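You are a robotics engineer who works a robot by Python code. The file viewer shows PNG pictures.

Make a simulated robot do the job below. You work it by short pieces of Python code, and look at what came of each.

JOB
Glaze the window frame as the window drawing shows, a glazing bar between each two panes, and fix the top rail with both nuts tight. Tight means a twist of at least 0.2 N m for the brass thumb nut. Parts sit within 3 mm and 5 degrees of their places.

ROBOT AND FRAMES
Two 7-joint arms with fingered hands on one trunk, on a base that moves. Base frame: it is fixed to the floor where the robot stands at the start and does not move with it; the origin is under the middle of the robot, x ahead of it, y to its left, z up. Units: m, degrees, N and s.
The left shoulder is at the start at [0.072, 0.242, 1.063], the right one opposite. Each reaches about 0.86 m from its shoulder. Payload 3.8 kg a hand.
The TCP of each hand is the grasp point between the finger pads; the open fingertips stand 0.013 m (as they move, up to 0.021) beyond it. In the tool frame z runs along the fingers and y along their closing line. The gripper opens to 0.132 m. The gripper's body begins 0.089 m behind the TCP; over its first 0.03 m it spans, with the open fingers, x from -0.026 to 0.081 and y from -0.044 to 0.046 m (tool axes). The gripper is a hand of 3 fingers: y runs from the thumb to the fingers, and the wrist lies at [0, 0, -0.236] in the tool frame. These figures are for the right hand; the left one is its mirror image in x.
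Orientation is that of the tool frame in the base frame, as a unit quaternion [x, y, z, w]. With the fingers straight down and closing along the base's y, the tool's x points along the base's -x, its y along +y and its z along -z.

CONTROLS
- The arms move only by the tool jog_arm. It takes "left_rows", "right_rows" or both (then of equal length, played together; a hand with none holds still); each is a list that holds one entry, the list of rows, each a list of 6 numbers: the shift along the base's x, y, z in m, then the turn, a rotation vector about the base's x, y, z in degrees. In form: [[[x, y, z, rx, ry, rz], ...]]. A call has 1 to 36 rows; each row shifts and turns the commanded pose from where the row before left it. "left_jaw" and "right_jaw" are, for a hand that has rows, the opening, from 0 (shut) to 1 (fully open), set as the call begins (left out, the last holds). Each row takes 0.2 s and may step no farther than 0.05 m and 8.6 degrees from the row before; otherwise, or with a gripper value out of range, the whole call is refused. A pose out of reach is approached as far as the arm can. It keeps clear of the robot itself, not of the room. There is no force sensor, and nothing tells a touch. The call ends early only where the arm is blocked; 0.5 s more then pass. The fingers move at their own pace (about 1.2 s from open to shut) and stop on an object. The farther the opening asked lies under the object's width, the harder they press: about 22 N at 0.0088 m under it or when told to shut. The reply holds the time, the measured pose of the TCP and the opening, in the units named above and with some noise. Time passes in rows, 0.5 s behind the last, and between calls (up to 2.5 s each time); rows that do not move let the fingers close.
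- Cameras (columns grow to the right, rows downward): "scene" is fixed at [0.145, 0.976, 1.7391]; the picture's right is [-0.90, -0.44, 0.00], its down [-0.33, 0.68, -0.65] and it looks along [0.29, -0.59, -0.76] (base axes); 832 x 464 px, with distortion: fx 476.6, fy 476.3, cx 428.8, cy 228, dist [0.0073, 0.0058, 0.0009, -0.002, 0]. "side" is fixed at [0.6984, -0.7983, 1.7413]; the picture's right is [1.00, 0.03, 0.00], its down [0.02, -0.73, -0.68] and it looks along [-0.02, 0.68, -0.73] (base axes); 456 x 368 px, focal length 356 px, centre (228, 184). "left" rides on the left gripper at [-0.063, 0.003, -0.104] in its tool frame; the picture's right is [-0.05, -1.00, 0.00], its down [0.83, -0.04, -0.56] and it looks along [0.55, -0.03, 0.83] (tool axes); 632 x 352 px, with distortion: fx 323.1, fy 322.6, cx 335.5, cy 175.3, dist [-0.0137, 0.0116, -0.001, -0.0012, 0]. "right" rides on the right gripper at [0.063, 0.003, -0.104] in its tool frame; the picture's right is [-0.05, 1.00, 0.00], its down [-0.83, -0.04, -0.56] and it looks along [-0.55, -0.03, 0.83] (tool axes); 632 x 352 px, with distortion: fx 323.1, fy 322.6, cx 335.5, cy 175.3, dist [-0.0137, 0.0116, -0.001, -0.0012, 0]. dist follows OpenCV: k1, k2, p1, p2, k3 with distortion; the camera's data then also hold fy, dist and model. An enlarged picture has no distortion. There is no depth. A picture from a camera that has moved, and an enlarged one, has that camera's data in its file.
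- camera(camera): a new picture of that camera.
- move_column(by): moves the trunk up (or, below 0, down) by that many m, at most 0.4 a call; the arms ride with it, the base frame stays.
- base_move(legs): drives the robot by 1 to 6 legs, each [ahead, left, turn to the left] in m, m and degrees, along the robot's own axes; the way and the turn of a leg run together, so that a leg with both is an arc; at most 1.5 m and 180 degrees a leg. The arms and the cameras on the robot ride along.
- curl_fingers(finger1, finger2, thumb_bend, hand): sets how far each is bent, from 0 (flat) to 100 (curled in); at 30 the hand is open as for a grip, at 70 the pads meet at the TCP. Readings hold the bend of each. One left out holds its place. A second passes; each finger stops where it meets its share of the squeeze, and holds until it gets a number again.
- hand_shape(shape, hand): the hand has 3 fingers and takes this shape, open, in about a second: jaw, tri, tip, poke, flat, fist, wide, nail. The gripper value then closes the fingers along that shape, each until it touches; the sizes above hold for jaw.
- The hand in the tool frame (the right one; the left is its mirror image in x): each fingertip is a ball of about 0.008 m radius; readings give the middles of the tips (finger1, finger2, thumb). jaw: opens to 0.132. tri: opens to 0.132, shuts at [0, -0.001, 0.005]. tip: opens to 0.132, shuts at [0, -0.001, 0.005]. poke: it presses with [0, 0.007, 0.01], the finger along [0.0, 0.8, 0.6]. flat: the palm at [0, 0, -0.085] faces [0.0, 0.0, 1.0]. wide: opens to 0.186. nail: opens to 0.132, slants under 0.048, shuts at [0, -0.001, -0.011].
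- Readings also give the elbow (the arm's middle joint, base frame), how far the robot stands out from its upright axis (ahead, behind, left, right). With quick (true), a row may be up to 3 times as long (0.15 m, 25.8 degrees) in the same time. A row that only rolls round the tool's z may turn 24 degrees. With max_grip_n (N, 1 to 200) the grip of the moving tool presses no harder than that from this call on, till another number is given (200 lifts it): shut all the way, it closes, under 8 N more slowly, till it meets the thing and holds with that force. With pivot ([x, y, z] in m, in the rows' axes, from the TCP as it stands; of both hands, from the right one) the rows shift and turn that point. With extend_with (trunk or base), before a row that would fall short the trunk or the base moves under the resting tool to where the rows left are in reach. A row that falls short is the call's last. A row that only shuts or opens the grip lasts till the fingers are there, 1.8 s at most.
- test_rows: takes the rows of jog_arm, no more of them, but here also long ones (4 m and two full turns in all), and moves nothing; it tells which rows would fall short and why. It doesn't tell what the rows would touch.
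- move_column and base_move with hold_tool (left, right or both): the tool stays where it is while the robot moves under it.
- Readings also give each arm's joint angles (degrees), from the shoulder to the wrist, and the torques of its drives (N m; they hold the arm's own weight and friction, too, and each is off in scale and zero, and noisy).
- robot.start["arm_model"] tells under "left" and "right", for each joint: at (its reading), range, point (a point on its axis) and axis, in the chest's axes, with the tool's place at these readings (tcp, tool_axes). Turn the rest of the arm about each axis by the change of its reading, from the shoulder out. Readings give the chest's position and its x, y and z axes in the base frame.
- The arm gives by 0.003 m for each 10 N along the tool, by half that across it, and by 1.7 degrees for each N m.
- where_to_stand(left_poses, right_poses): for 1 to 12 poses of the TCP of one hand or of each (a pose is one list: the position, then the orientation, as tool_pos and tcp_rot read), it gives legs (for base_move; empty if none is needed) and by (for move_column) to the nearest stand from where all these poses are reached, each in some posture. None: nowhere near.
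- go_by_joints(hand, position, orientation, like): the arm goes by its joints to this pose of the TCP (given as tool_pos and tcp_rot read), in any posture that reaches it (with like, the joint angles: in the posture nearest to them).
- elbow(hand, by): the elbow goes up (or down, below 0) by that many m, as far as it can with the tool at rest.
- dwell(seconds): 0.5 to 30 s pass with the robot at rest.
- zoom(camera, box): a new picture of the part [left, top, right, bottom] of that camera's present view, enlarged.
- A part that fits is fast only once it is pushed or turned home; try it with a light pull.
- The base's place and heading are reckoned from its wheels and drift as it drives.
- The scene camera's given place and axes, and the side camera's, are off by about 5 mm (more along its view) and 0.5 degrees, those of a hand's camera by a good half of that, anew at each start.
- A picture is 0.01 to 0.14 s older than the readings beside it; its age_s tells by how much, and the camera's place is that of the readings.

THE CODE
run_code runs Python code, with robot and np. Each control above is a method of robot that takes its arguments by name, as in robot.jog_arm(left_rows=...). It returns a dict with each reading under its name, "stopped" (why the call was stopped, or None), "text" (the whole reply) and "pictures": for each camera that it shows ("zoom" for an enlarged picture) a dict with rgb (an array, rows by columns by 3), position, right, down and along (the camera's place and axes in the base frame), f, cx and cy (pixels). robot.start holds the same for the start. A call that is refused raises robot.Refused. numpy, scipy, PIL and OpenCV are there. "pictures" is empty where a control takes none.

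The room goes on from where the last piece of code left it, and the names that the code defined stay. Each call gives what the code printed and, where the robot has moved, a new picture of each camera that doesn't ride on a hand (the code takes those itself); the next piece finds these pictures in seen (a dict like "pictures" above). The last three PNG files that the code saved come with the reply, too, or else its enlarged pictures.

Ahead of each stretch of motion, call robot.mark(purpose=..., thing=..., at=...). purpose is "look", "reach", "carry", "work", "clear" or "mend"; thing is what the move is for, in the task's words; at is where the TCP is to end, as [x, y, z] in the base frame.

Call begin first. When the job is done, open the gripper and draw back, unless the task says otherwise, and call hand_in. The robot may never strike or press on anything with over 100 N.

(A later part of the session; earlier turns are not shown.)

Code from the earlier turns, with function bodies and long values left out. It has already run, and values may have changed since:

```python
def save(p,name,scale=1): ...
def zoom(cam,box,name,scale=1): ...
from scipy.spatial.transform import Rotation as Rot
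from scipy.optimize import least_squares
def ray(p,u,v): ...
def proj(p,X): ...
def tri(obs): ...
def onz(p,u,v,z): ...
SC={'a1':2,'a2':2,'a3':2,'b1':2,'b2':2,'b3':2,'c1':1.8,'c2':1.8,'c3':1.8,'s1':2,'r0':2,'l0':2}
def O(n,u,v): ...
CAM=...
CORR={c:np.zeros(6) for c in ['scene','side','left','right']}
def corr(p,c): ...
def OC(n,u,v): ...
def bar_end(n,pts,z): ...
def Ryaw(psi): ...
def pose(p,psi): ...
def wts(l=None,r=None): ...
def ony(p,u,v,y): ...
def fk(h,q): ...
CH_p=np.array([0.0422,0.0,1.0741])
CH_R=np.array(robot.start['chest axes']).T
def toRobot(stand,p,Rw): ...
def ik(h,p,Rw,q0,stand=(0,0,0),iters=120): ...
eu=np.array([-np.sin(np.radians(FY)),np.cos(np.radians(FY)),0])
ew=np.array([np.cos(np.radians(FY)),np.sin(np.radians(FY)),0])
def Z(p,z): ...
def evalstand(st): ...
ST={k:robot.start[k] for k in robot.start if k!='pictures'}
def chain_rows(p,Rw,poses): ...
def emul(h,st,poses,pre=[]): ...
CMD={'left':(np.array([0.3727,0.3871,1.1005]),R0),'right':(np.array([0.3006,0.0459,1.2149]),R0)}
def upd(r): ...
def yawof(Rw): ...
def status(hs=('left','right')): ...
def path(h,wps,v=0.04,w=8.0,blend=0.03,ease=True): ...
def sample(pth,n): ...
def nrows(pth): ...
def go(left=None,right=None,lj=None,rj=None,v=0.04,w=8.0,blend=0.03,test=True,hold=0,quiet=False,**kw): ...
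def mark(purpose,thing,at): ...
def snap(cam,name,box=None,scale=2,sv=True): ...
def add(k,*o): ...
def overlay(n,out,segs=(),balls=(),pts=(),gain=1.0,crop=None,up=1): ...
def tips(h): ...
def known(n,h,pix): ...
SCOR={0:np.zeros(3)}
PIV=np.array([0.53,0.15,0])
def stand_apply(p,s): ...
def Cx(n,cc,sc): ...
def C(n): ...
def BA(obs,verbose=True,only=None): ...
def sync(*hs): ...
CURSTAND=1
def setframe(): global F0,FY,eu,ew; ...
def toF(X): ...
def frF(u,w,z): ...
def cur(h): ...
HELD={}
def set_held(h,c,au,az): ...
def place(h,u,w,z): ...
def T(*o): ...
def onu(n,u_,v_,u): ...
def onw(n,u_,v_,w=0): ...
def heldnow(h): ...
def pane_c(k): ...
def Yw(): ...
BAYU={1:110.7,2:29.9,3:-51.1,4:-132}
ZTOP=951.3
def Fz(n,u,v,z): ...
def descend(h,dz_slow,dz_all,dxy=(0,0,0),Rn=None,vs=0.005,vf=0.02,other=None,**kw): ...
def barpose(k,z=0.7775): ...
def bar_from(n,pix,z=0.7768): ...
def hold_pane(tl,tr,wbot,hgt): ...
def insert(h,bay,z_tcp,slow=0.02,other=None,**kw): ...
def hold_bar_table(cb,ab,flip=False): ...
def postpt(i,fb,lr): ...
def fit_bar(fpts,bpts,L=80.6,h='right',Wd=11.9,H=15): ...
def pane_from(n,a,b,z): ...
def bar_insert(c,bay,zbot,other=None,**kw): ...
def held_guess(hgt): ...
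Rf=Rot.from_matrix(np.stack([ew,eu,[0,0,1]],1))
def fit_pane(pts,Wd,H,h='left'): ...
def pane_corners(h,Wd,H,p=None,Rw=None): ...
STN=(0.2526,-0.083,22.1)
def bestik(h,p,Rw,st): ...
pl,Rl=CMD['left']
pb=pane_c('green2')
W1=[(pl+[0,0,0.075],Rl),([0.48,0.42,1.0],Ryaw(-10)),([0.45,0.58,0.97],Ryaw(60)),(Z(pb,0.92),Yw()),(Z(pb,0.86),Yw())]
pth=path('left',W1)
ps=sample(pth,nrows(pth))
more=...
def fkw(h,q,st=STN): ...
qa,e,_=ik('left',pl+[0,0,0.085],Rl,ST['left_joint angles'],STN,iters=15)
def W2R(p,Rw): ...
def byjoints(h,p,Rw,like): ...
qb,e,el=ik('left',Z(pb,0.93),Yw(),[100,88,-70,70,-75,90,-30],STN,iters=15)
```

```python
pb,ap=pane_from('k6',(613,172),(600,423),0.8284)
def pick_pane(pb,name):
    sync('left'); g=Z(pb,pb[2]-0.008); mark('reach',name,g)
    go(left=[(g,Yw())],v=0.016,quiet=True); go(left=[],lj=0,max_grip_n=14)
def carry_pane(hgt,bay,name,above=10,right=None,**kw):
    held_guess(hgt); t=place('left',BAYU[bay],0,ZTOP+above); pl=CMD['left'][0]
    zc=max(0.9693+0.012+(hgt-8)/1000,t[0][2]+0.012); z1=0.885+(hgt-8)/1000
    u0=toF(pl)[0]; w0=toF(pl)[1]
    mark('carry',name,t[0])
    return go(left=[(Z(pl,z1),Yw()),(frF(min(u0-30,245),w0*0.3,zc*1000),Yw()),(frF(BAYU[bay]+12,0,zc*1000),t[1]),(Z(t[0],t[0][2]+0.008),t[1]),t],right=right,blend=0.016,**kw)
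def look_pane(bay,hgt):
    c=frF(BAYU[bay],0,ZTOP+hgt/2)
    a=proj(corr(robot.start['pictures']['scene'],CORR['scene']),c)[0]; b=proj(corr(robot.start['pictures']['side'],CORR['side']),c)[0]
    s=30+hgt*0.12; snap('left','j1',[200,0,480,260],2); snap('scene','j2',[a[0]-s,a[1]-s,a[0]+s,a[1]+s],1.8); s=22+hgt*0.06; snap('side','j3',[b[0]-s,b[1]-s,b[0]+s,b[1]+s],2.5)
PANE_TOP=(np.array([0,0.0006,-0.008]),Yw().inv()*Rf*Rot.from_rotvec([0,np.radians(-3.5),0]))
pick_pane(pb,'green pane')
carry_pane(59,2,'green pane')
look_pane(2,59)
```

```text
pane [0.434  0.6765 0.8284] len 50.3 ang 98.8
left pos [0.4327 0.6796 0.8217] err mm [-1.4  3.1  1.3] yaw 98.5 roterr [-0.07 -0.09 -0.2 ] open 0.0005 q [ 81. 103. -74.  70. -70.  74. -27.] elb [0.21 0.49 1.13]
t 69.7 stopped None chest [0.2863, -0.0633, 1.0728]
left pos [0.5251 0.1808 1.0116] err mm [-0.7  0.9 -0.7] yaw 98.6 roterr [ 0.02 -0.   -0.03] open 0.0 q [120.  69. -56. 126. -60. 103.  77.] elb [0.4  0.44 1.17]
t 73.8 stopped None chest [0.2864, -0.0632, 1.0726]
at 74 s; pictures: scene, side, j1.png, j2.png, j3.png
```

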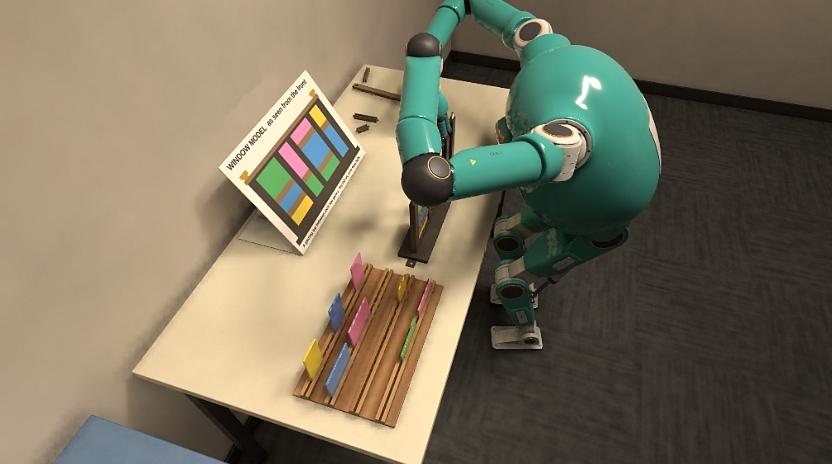

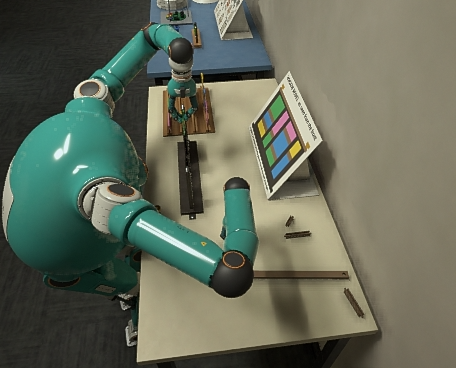

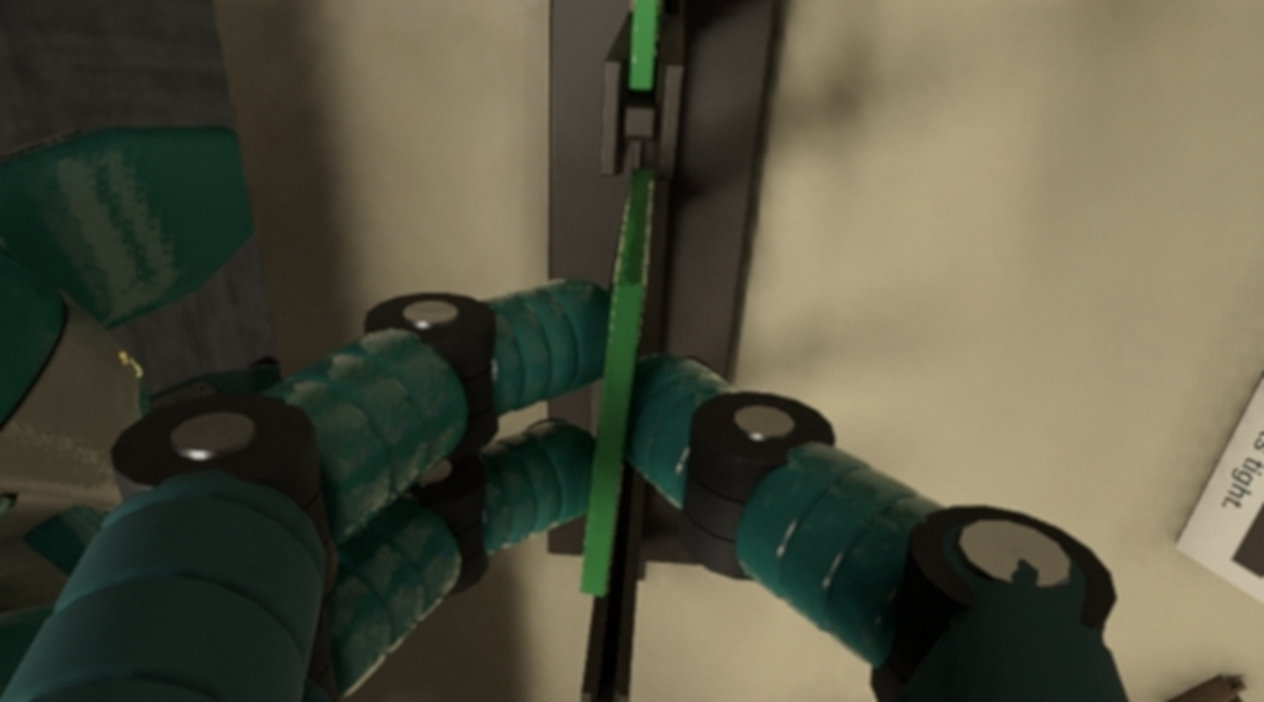

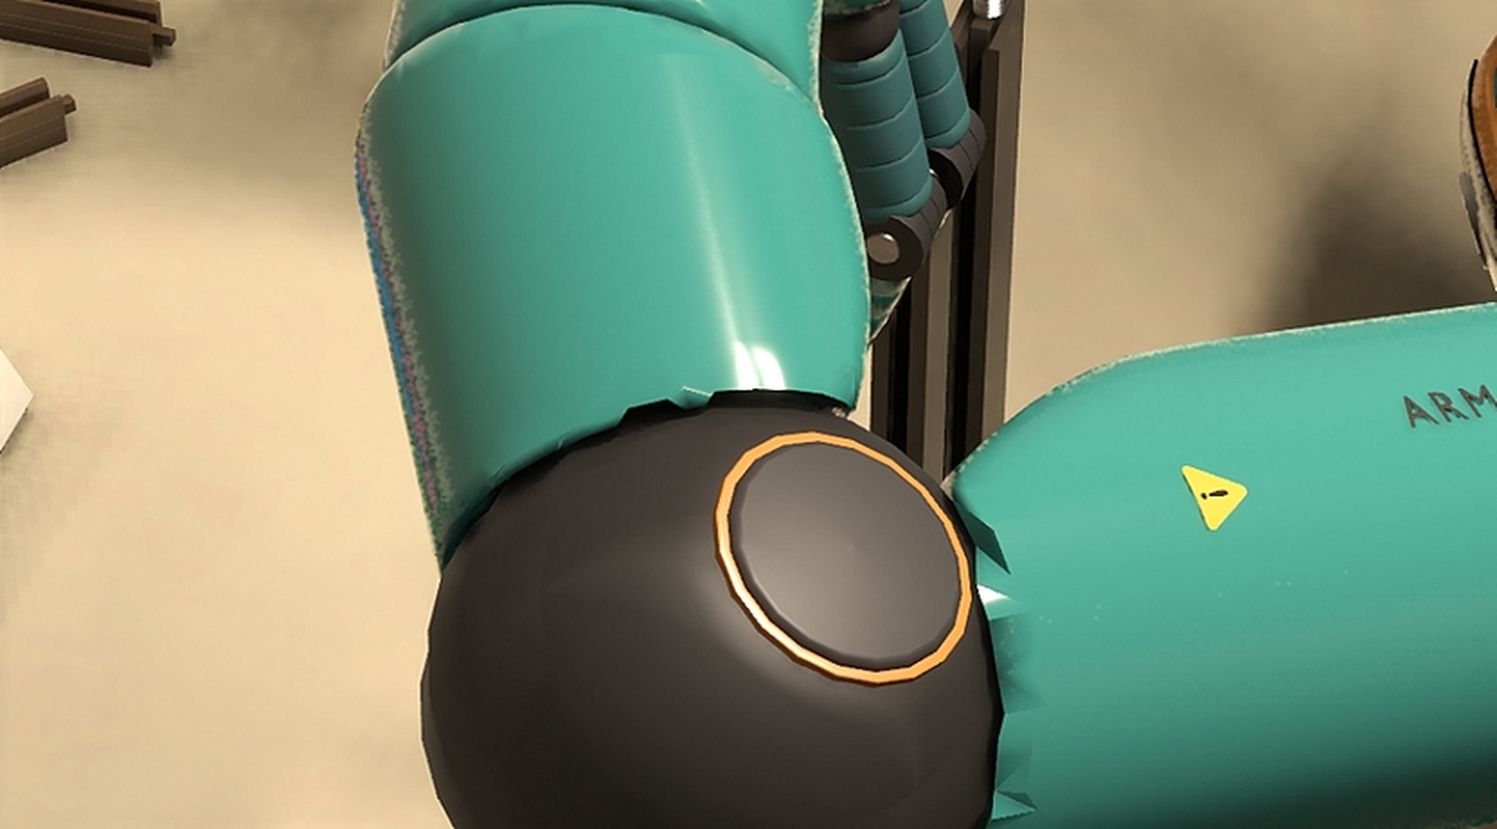

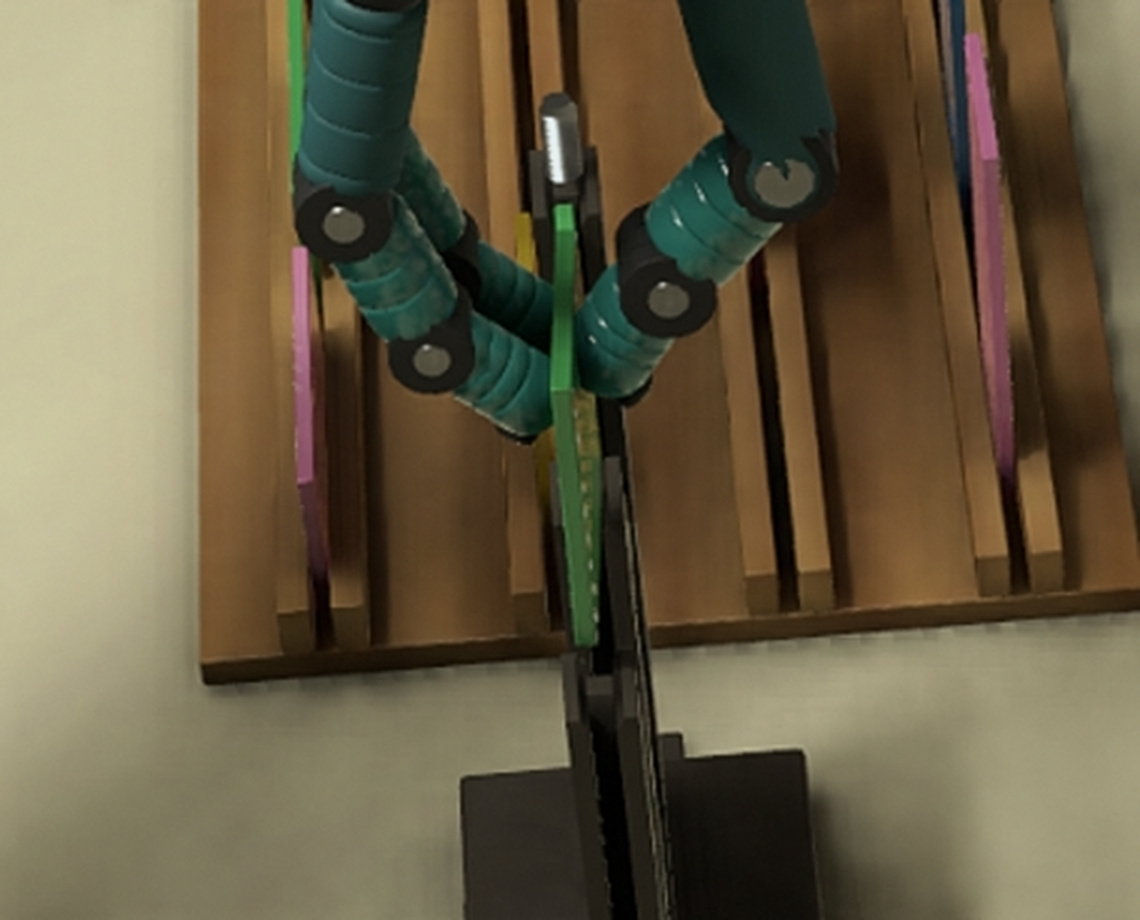

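```python
snap('left','j4',[240,10,440,122],2)
```

```text
at 74 s; pictures: j4.png
```

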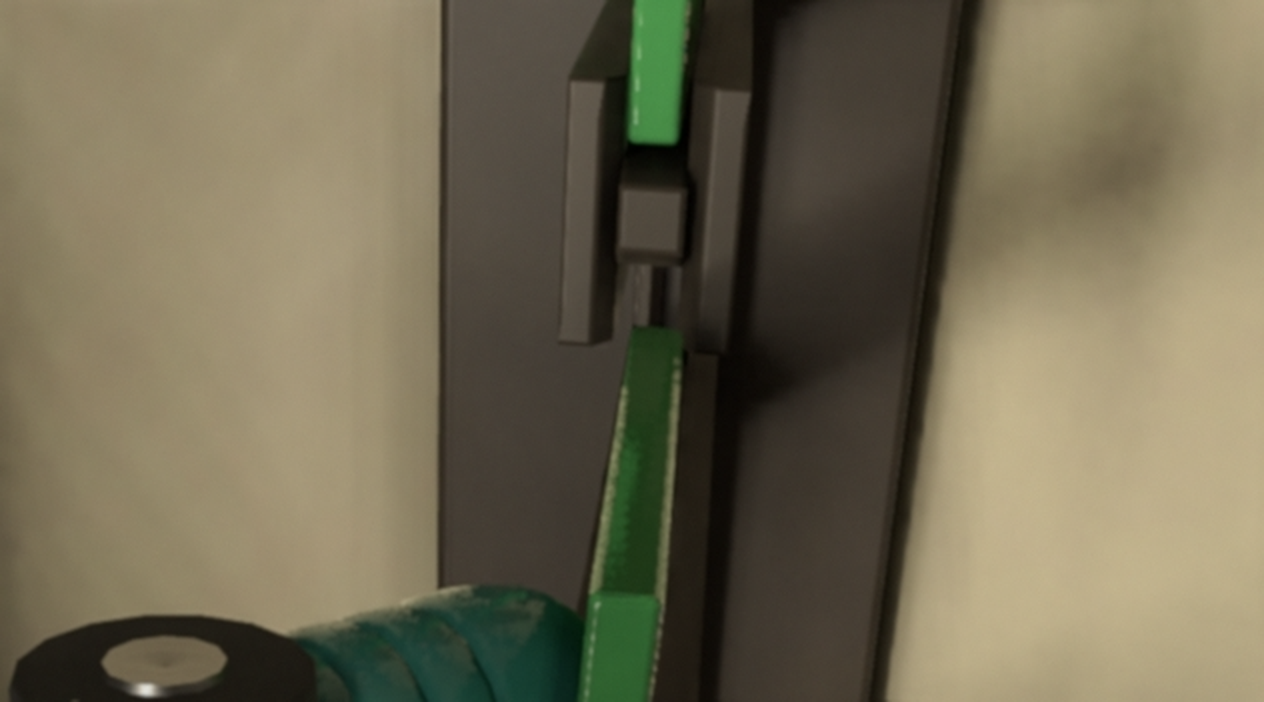

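```python
def fit_pane(pts,Wd,H,fpts=(),h='left'):
    Rf=Rot.from_matrix(np.stack([ew,eu,[0,0,1]],1)); c0=heldnow(h)[0]
    def res(x):
        r=[]; Ro=Rf*Rot.from_rotvec(x[6:9])
        def cam(n):
            p=C(n)
            return corr(p,np.r_[np.array([p['right'],p['down'],p['along']])@x[:3],x[9:12]]) if CAM[n]==h else p
        for n,u,v,m in list(pts)+list(fpts):
            p=cam(n); X=c0+x[3:6]+Ro.apply(np.array([0,m[0]*Wd/2,m[1]*H])/1000) if len(m)==2 else m
            r+=list((proj(p,X)[0]-np.array([u,v])/SC[n])/p['f']*np.linalg.norm(X-p['position'])/(0.0002 if CAM[n]==h else 0.0003))
        return np.r_[r,x[:3]/0.0012,x[9:12]/np.radians(0.25)]
    s=least_squares(res,np.zeros(12),x_scale=0.001); x=s.x
    cov=np.linalg.inv(s.jac.T@s.jac)
    Ro=Rf*Rot.from_rotvec(x[6:9]); c=c0+x[3:6]; p,Rw=cur(h)
    HELD[h]=(Rw.inv().apply(c-p),Rw.inv()*Ro)
    print('cam shift',(x[:3]*1000).round(1),'rms',np.sqrt(np.mean(s.fun**2)).round(2),'bottom centre',toF(c).round(2),'+-u %.2f'%(1000*np.sqrt(eu@cov[3:6,3:6]@eu)),'rot(w,u,z)',np.degrees(x[6:9]).round(2),'in tool',(HELD[h][0]*1000).round(1)); return c
def post4(n,i,FL,BL,FR,BR): return [(n,*a,postpt(i,*k)) for a,k in zip((FL,BL,FR,BR),('FL','BL','FR','BR')) if a]
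c=fit_pane([('j4',658,327,(1,0)),('j4',625,595,(1,1)),('j1',593,594,(-1,1)),('j3',563,205,(1,1)),('j3',562,390,(-1,1)),('j3',584,646,(-1,0))],50,59,post4('j4',2,(570,80),(750,92),(559,342),(727,351)))
print(toF(onu('j3',599,687,0)))
def square(bay,name,above=3):
    CMD['left']=cur('left'); t=place('left',BAYU[bay],0,ZTOP+above); mark('carry',name,t[0]); go(left=[t],v=0.006,w=2.5)
square(2,'green pane')
snap('left','j4',[240,10,440,122],2); snap('left','j1',[200,0,480,260],2); snap('side','j3',[160,98,210,148],2.5)
```

```text
cam shift [0.9 0.  2.4] rms 2.81 bottom centre [ 29.23  -0.24 961.04] +-u 0.21 rot(w,u,z) [ 0.21  0.57 -3.15] in tool [ 1.6 -3.3 50.5]
[  0.      -0.0573 951.6149]
left pos [0.5249 0.181  1.0055] err mm [ 0.3 -0.6  0.6] yaw 101.9 roterr [-0.14  0.01  0.12] open 0.0 q [120.  70. -56. 127. -60. 102.  80.] elb [0.4  0.44 1.17]
t 74.8 stopped None chest [0.2863, -0.0633, 1.0726]
at 75 s; pictures: scene, side, j4.png, j1.png, j3.png
```

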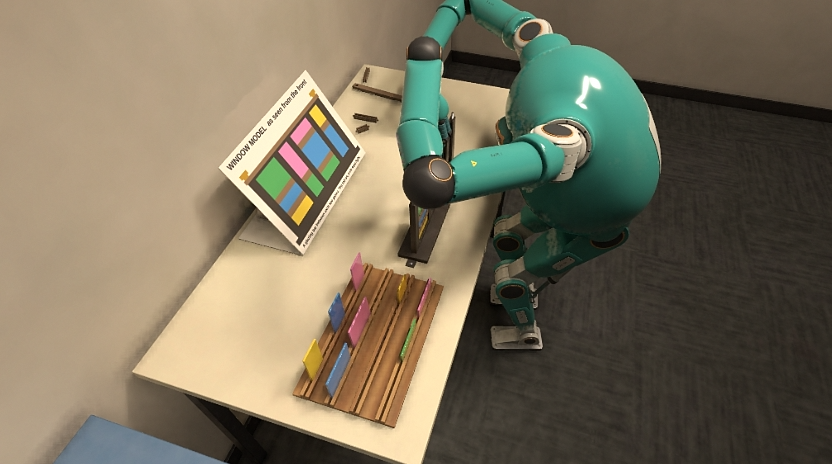

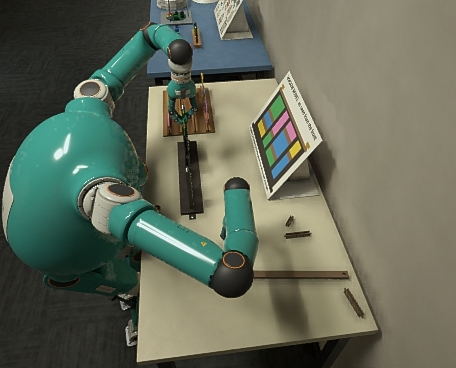

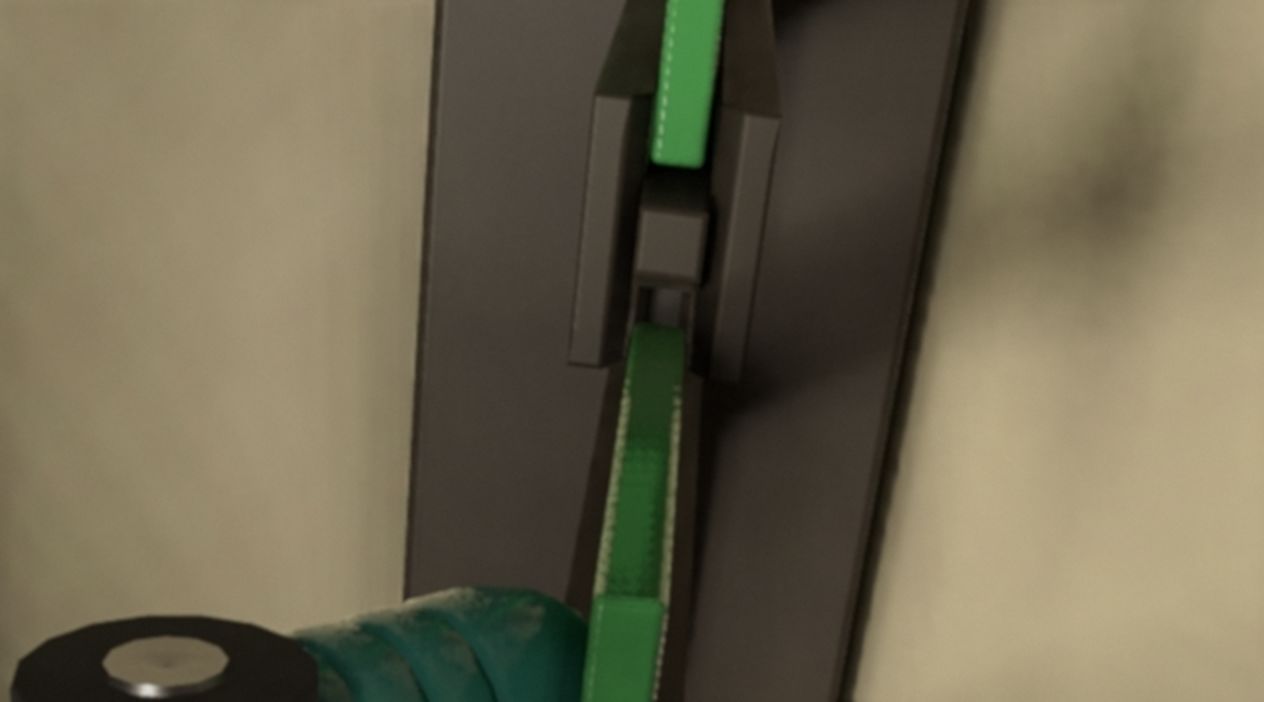

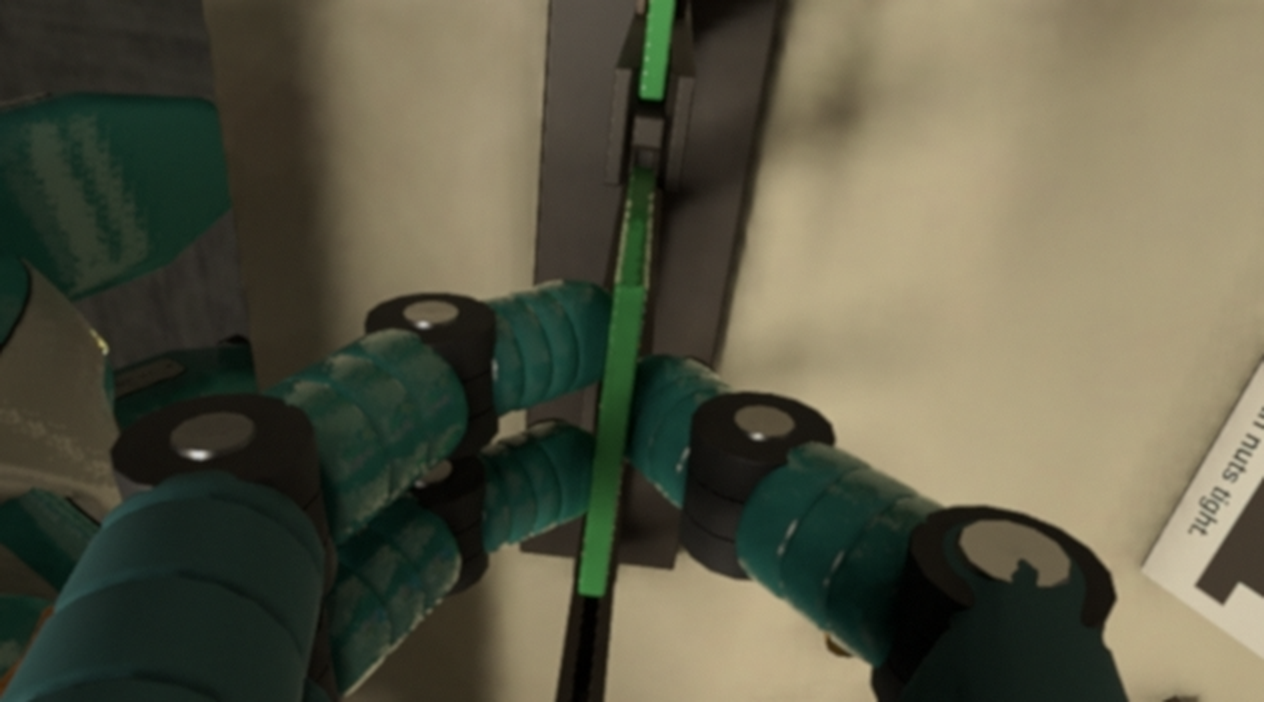

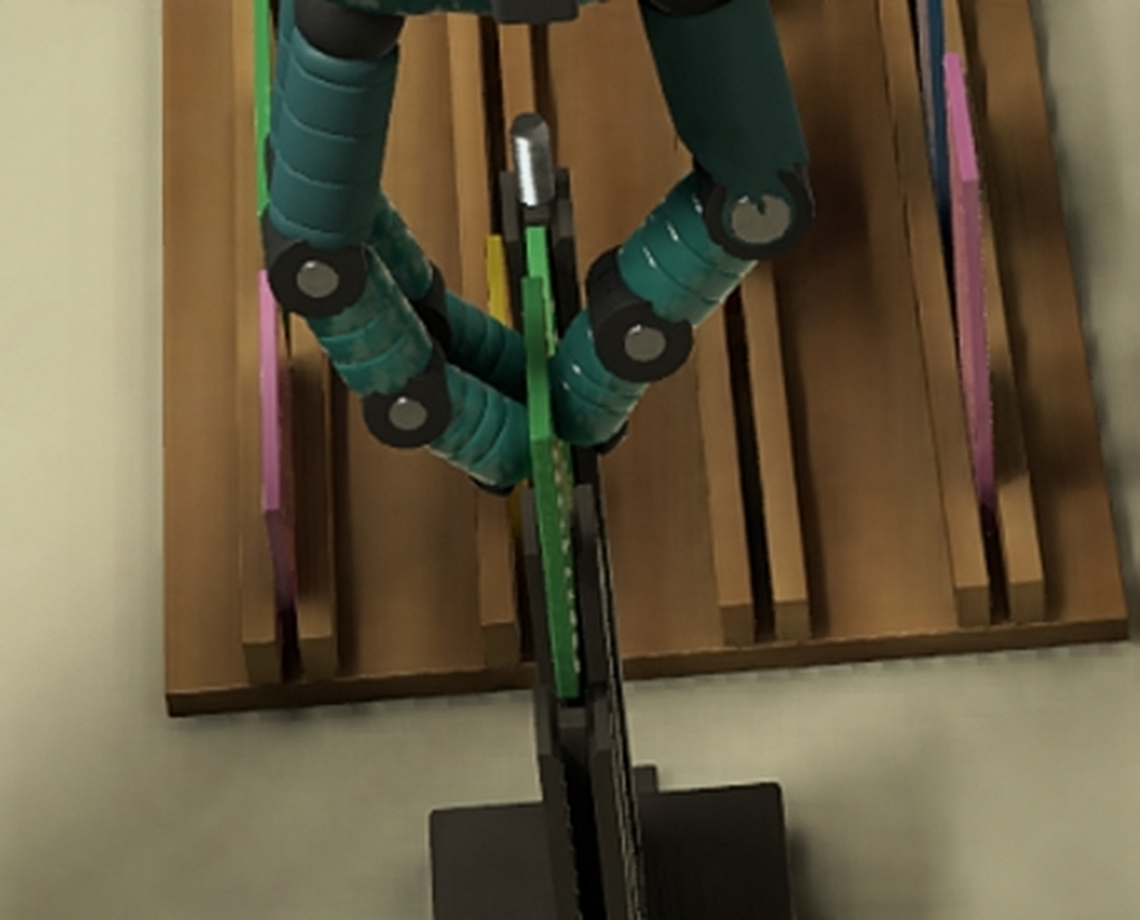

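```python
c=fit_pane([('j4',660,326,(1,0)),('j4',628,598,(1,1)),('j1',592,596,(-1,1)),('j3',532,278,(1,1)),('j3',541,438,(-1,1)),('j3',567,697,(-1,0))],50,59,post4('j4',2,(596,96),(779,118),(568,363),(739,381)))
```

```text
cam shift [ 0.6 -0.3  0.3] rms 0.79 bottom centre [ 28.93  -0.26 953.43] +-u 0.20 rot(w,u,z) [-1.19  0.2  -0.31] in tool [ 1.9 -3.  52. ]
at 75 s; pictures: none, as the robot has not moved
```

```python
mark('carry','green pane',Z(CMD['left'][0],0.9685))
insert('left',2,0.9685,slow=0.015,vf=0.012)
snap('left','j1',[200,0,480,260],2); snap('side','j3',[160,98,210,148],2.5)
```

```text
corr [-0.1159  0.0728  0.0318]
left pos [0.5256 0.1811 0.9685] err mm [ 0.6  0.2 -0. ] yaw 102.4 roterr [-0.07  0.13  0.14] open 0.0 q [116.  69. -59. 130. -66.  99.  81.] elb [0.4  0.45 1.16]
t 76.7 stopped None chest [0.2849, -0.0632, 1.0764]
[12.17, 3.58, 5.7, -1.12, 0.11, 0.01, -0.22]
at 77 s; pictures: scene, side, j1.png, j3.png
```

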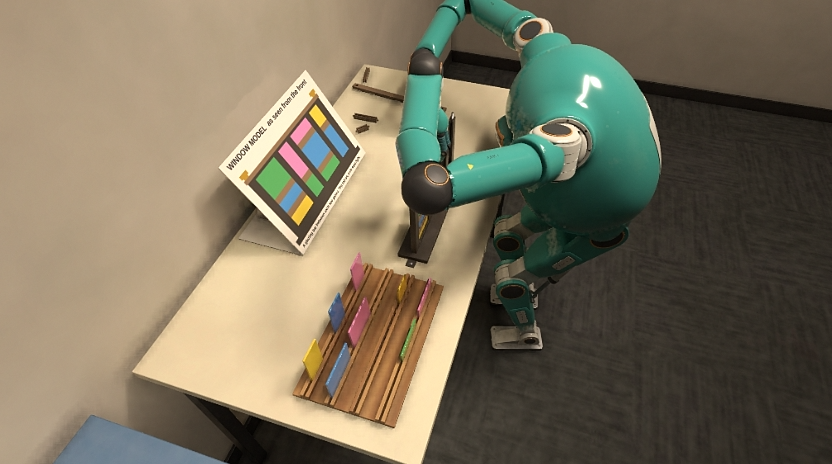

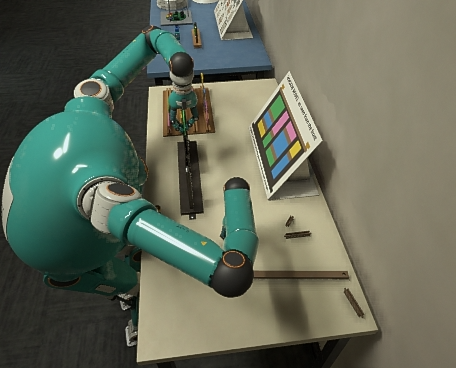

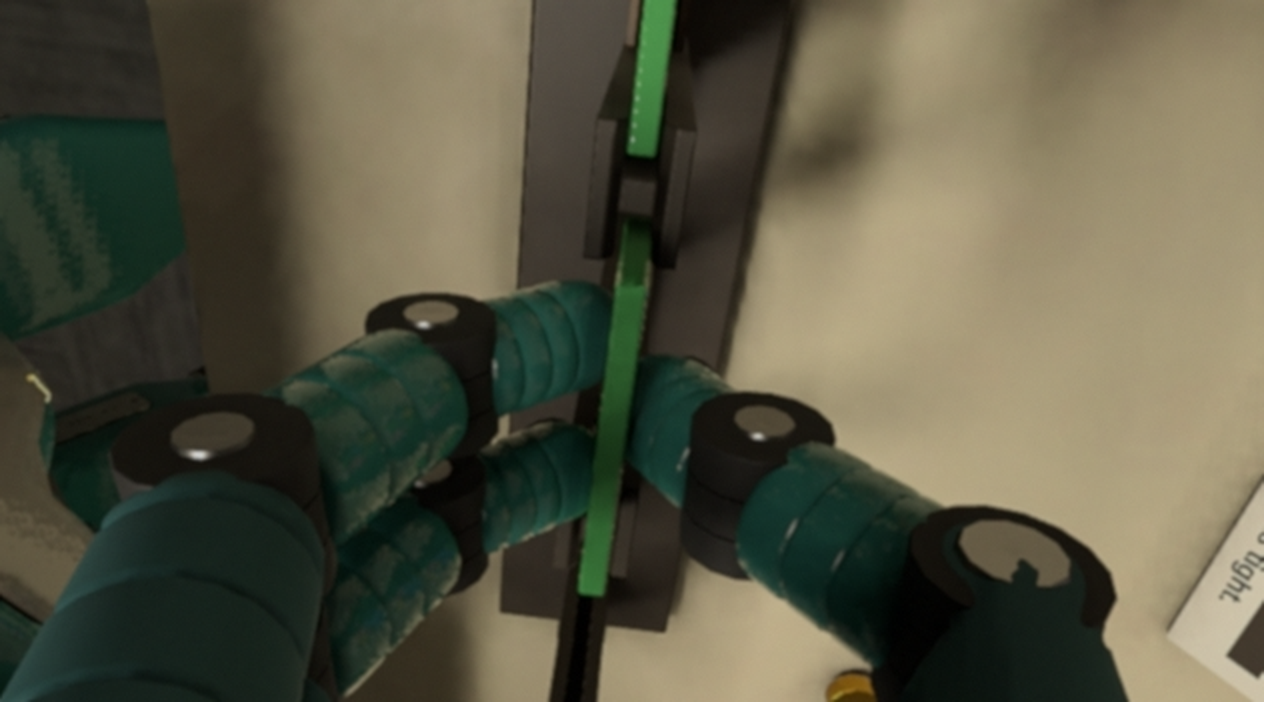

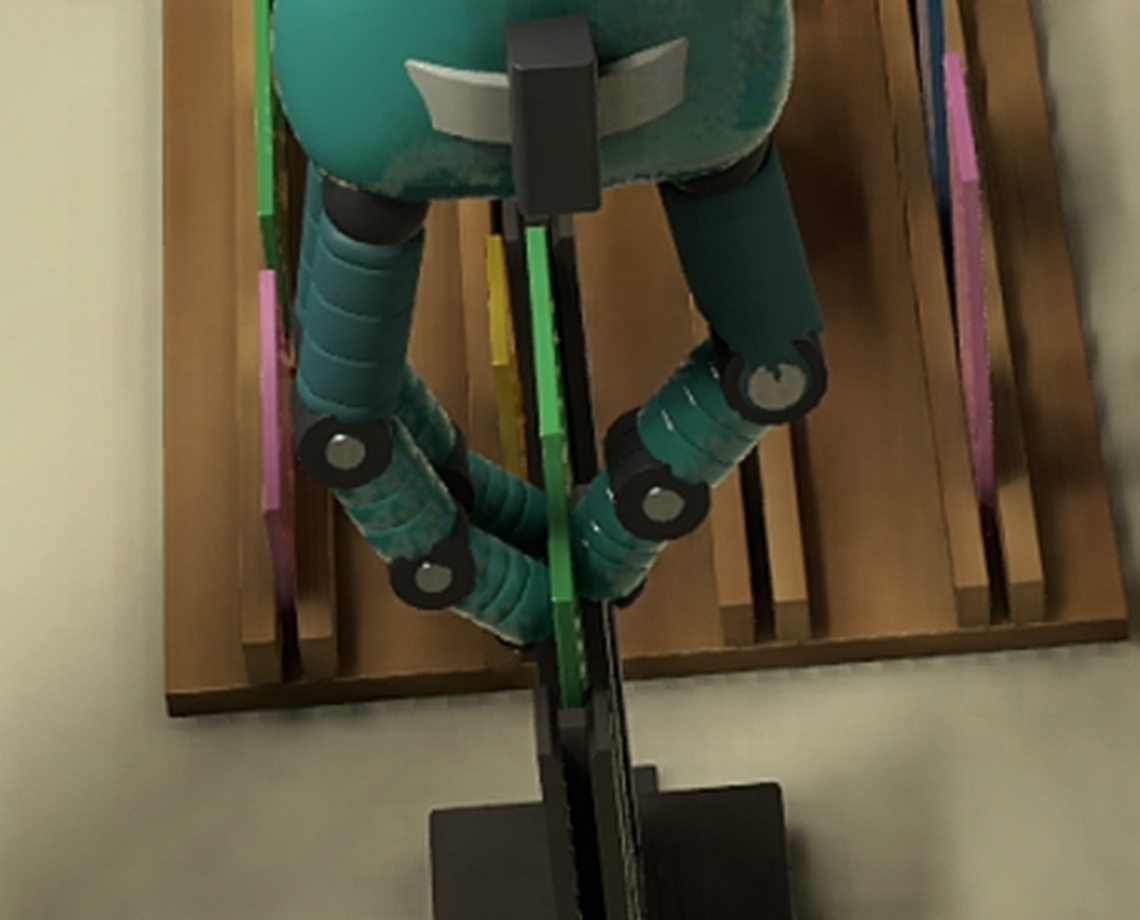

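```python
mark('clear','green pane',CMD['left'][0])
go(left=[],lj=0.16,quiet=True)
snap('left','j1',[200,0,480,260],2); snap('right','k1',[170,0,510,240],2)
```

```text
at 78 s; pictures: scene, side, j1.png, k1.png
```

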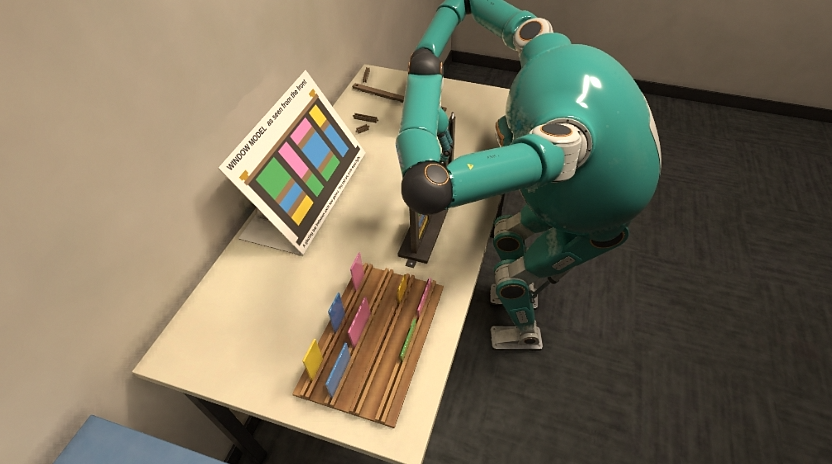

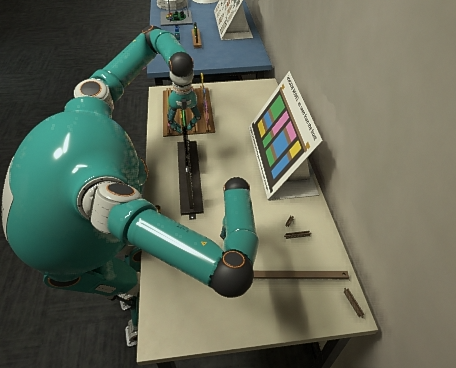

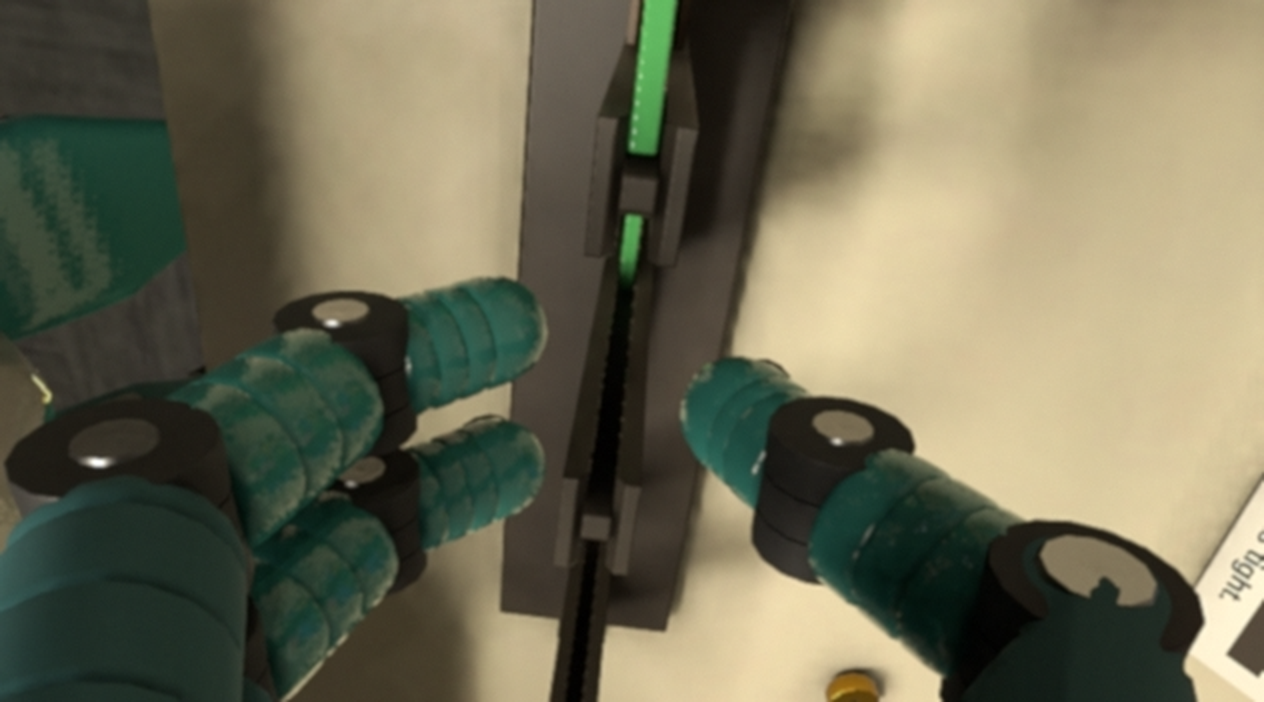

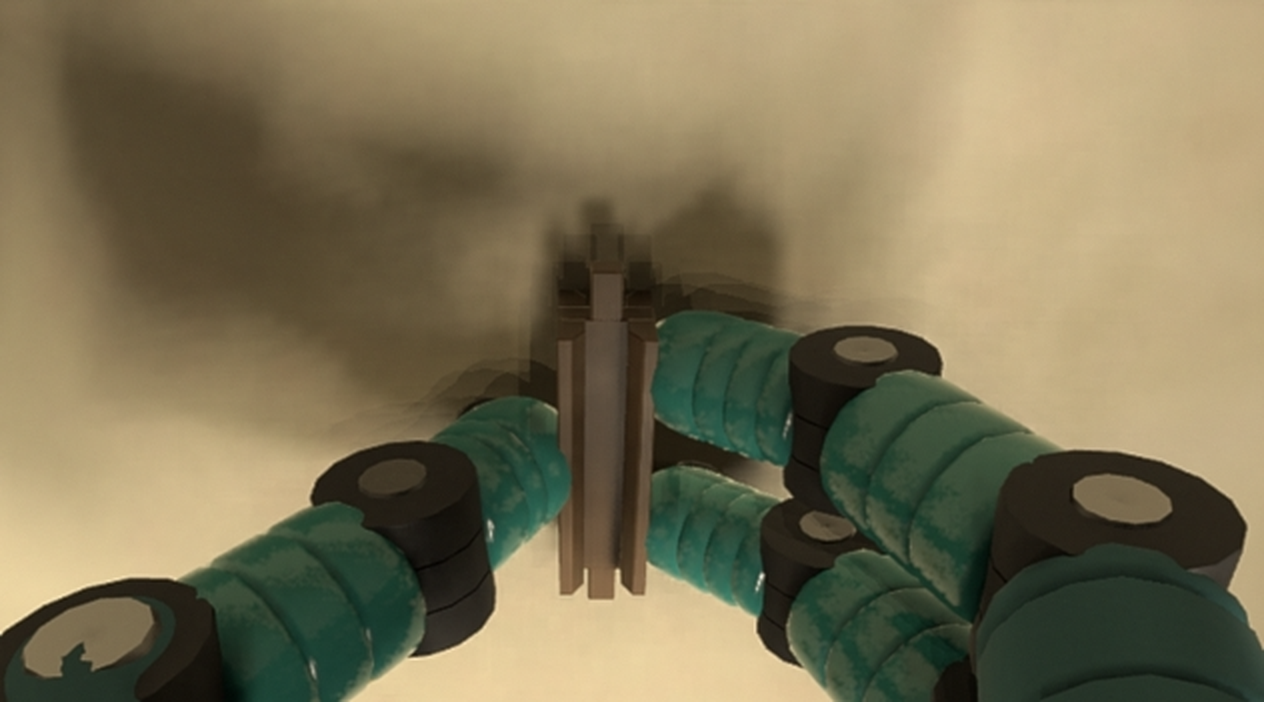

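```python
print(toF(onu('j1',627,288,8)))
cb,ab=bar_from('k1',[(558,340),(657,342),(559,594),(645,594)],0.776); hold_bar_table(cb,ab)
t=place('right',BAYU[2],0,ZTOP+7)
pr=CMD['right'][0]; pl=CMD['left'][0]; pb=pane_c('green1')
mark('carry','glazing bar',t[0])
go(left=[(Z(pl,1.005),Yw()),(frF(215,-10,1005),Yw()),(Z(pb,0.92),Yw()),(Z(pb,0.838),Yw())],right=[(Z(pr,0.88),CMD['right'][1]),([0.66,-0.05,1.0],Ryaw(115)),(frF(5,12,1005),t[1]),(Z(t[0],0.993),t[1]),t],blend=0.022)
snap('right','k4',[230,40,430,152],2); snap('right','k5',[240,150,440,262],2);snap('scene','k2',[395,135,465,205],1.8)
```

```text
[  8.      -0.5325 855.1424]
bar [ 0.7092 -0.1457  0.776 ] ang 126.9 len 37.9 wid 11.8
held: at [-319.7  132.3  761. ] rot(w,u,z) [ 0.    0.   28.21] in tool mm [-0.2 -0.7 15.6]
left pos [0.398  0.5565 0.8373] err mm [-0.1  1.7 -0.7] yaw 98.6 roterr [ 0.06  0.25 -0.03] open 0.0207 q [ 84. 120. -79. 107. -73.  67.  -6.] elb [0.13 0.46 1.18]
right pos [0.5235 0.1792 0.9752] err mm [-1.6 -0.5  1.3] yaw 102.8 roterr [-0.45  0.14 -0.21] open 0.0071 q [136.  21. -72.  92. 109. -92. -69.] elb [ 0.66 -0.08  1.19]
t 81.3 stopped None chest [0.2856, -0.0617, 1.0754]
at 81 s; pictures: scene, side, k4.png, k5.png, k2.png
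```

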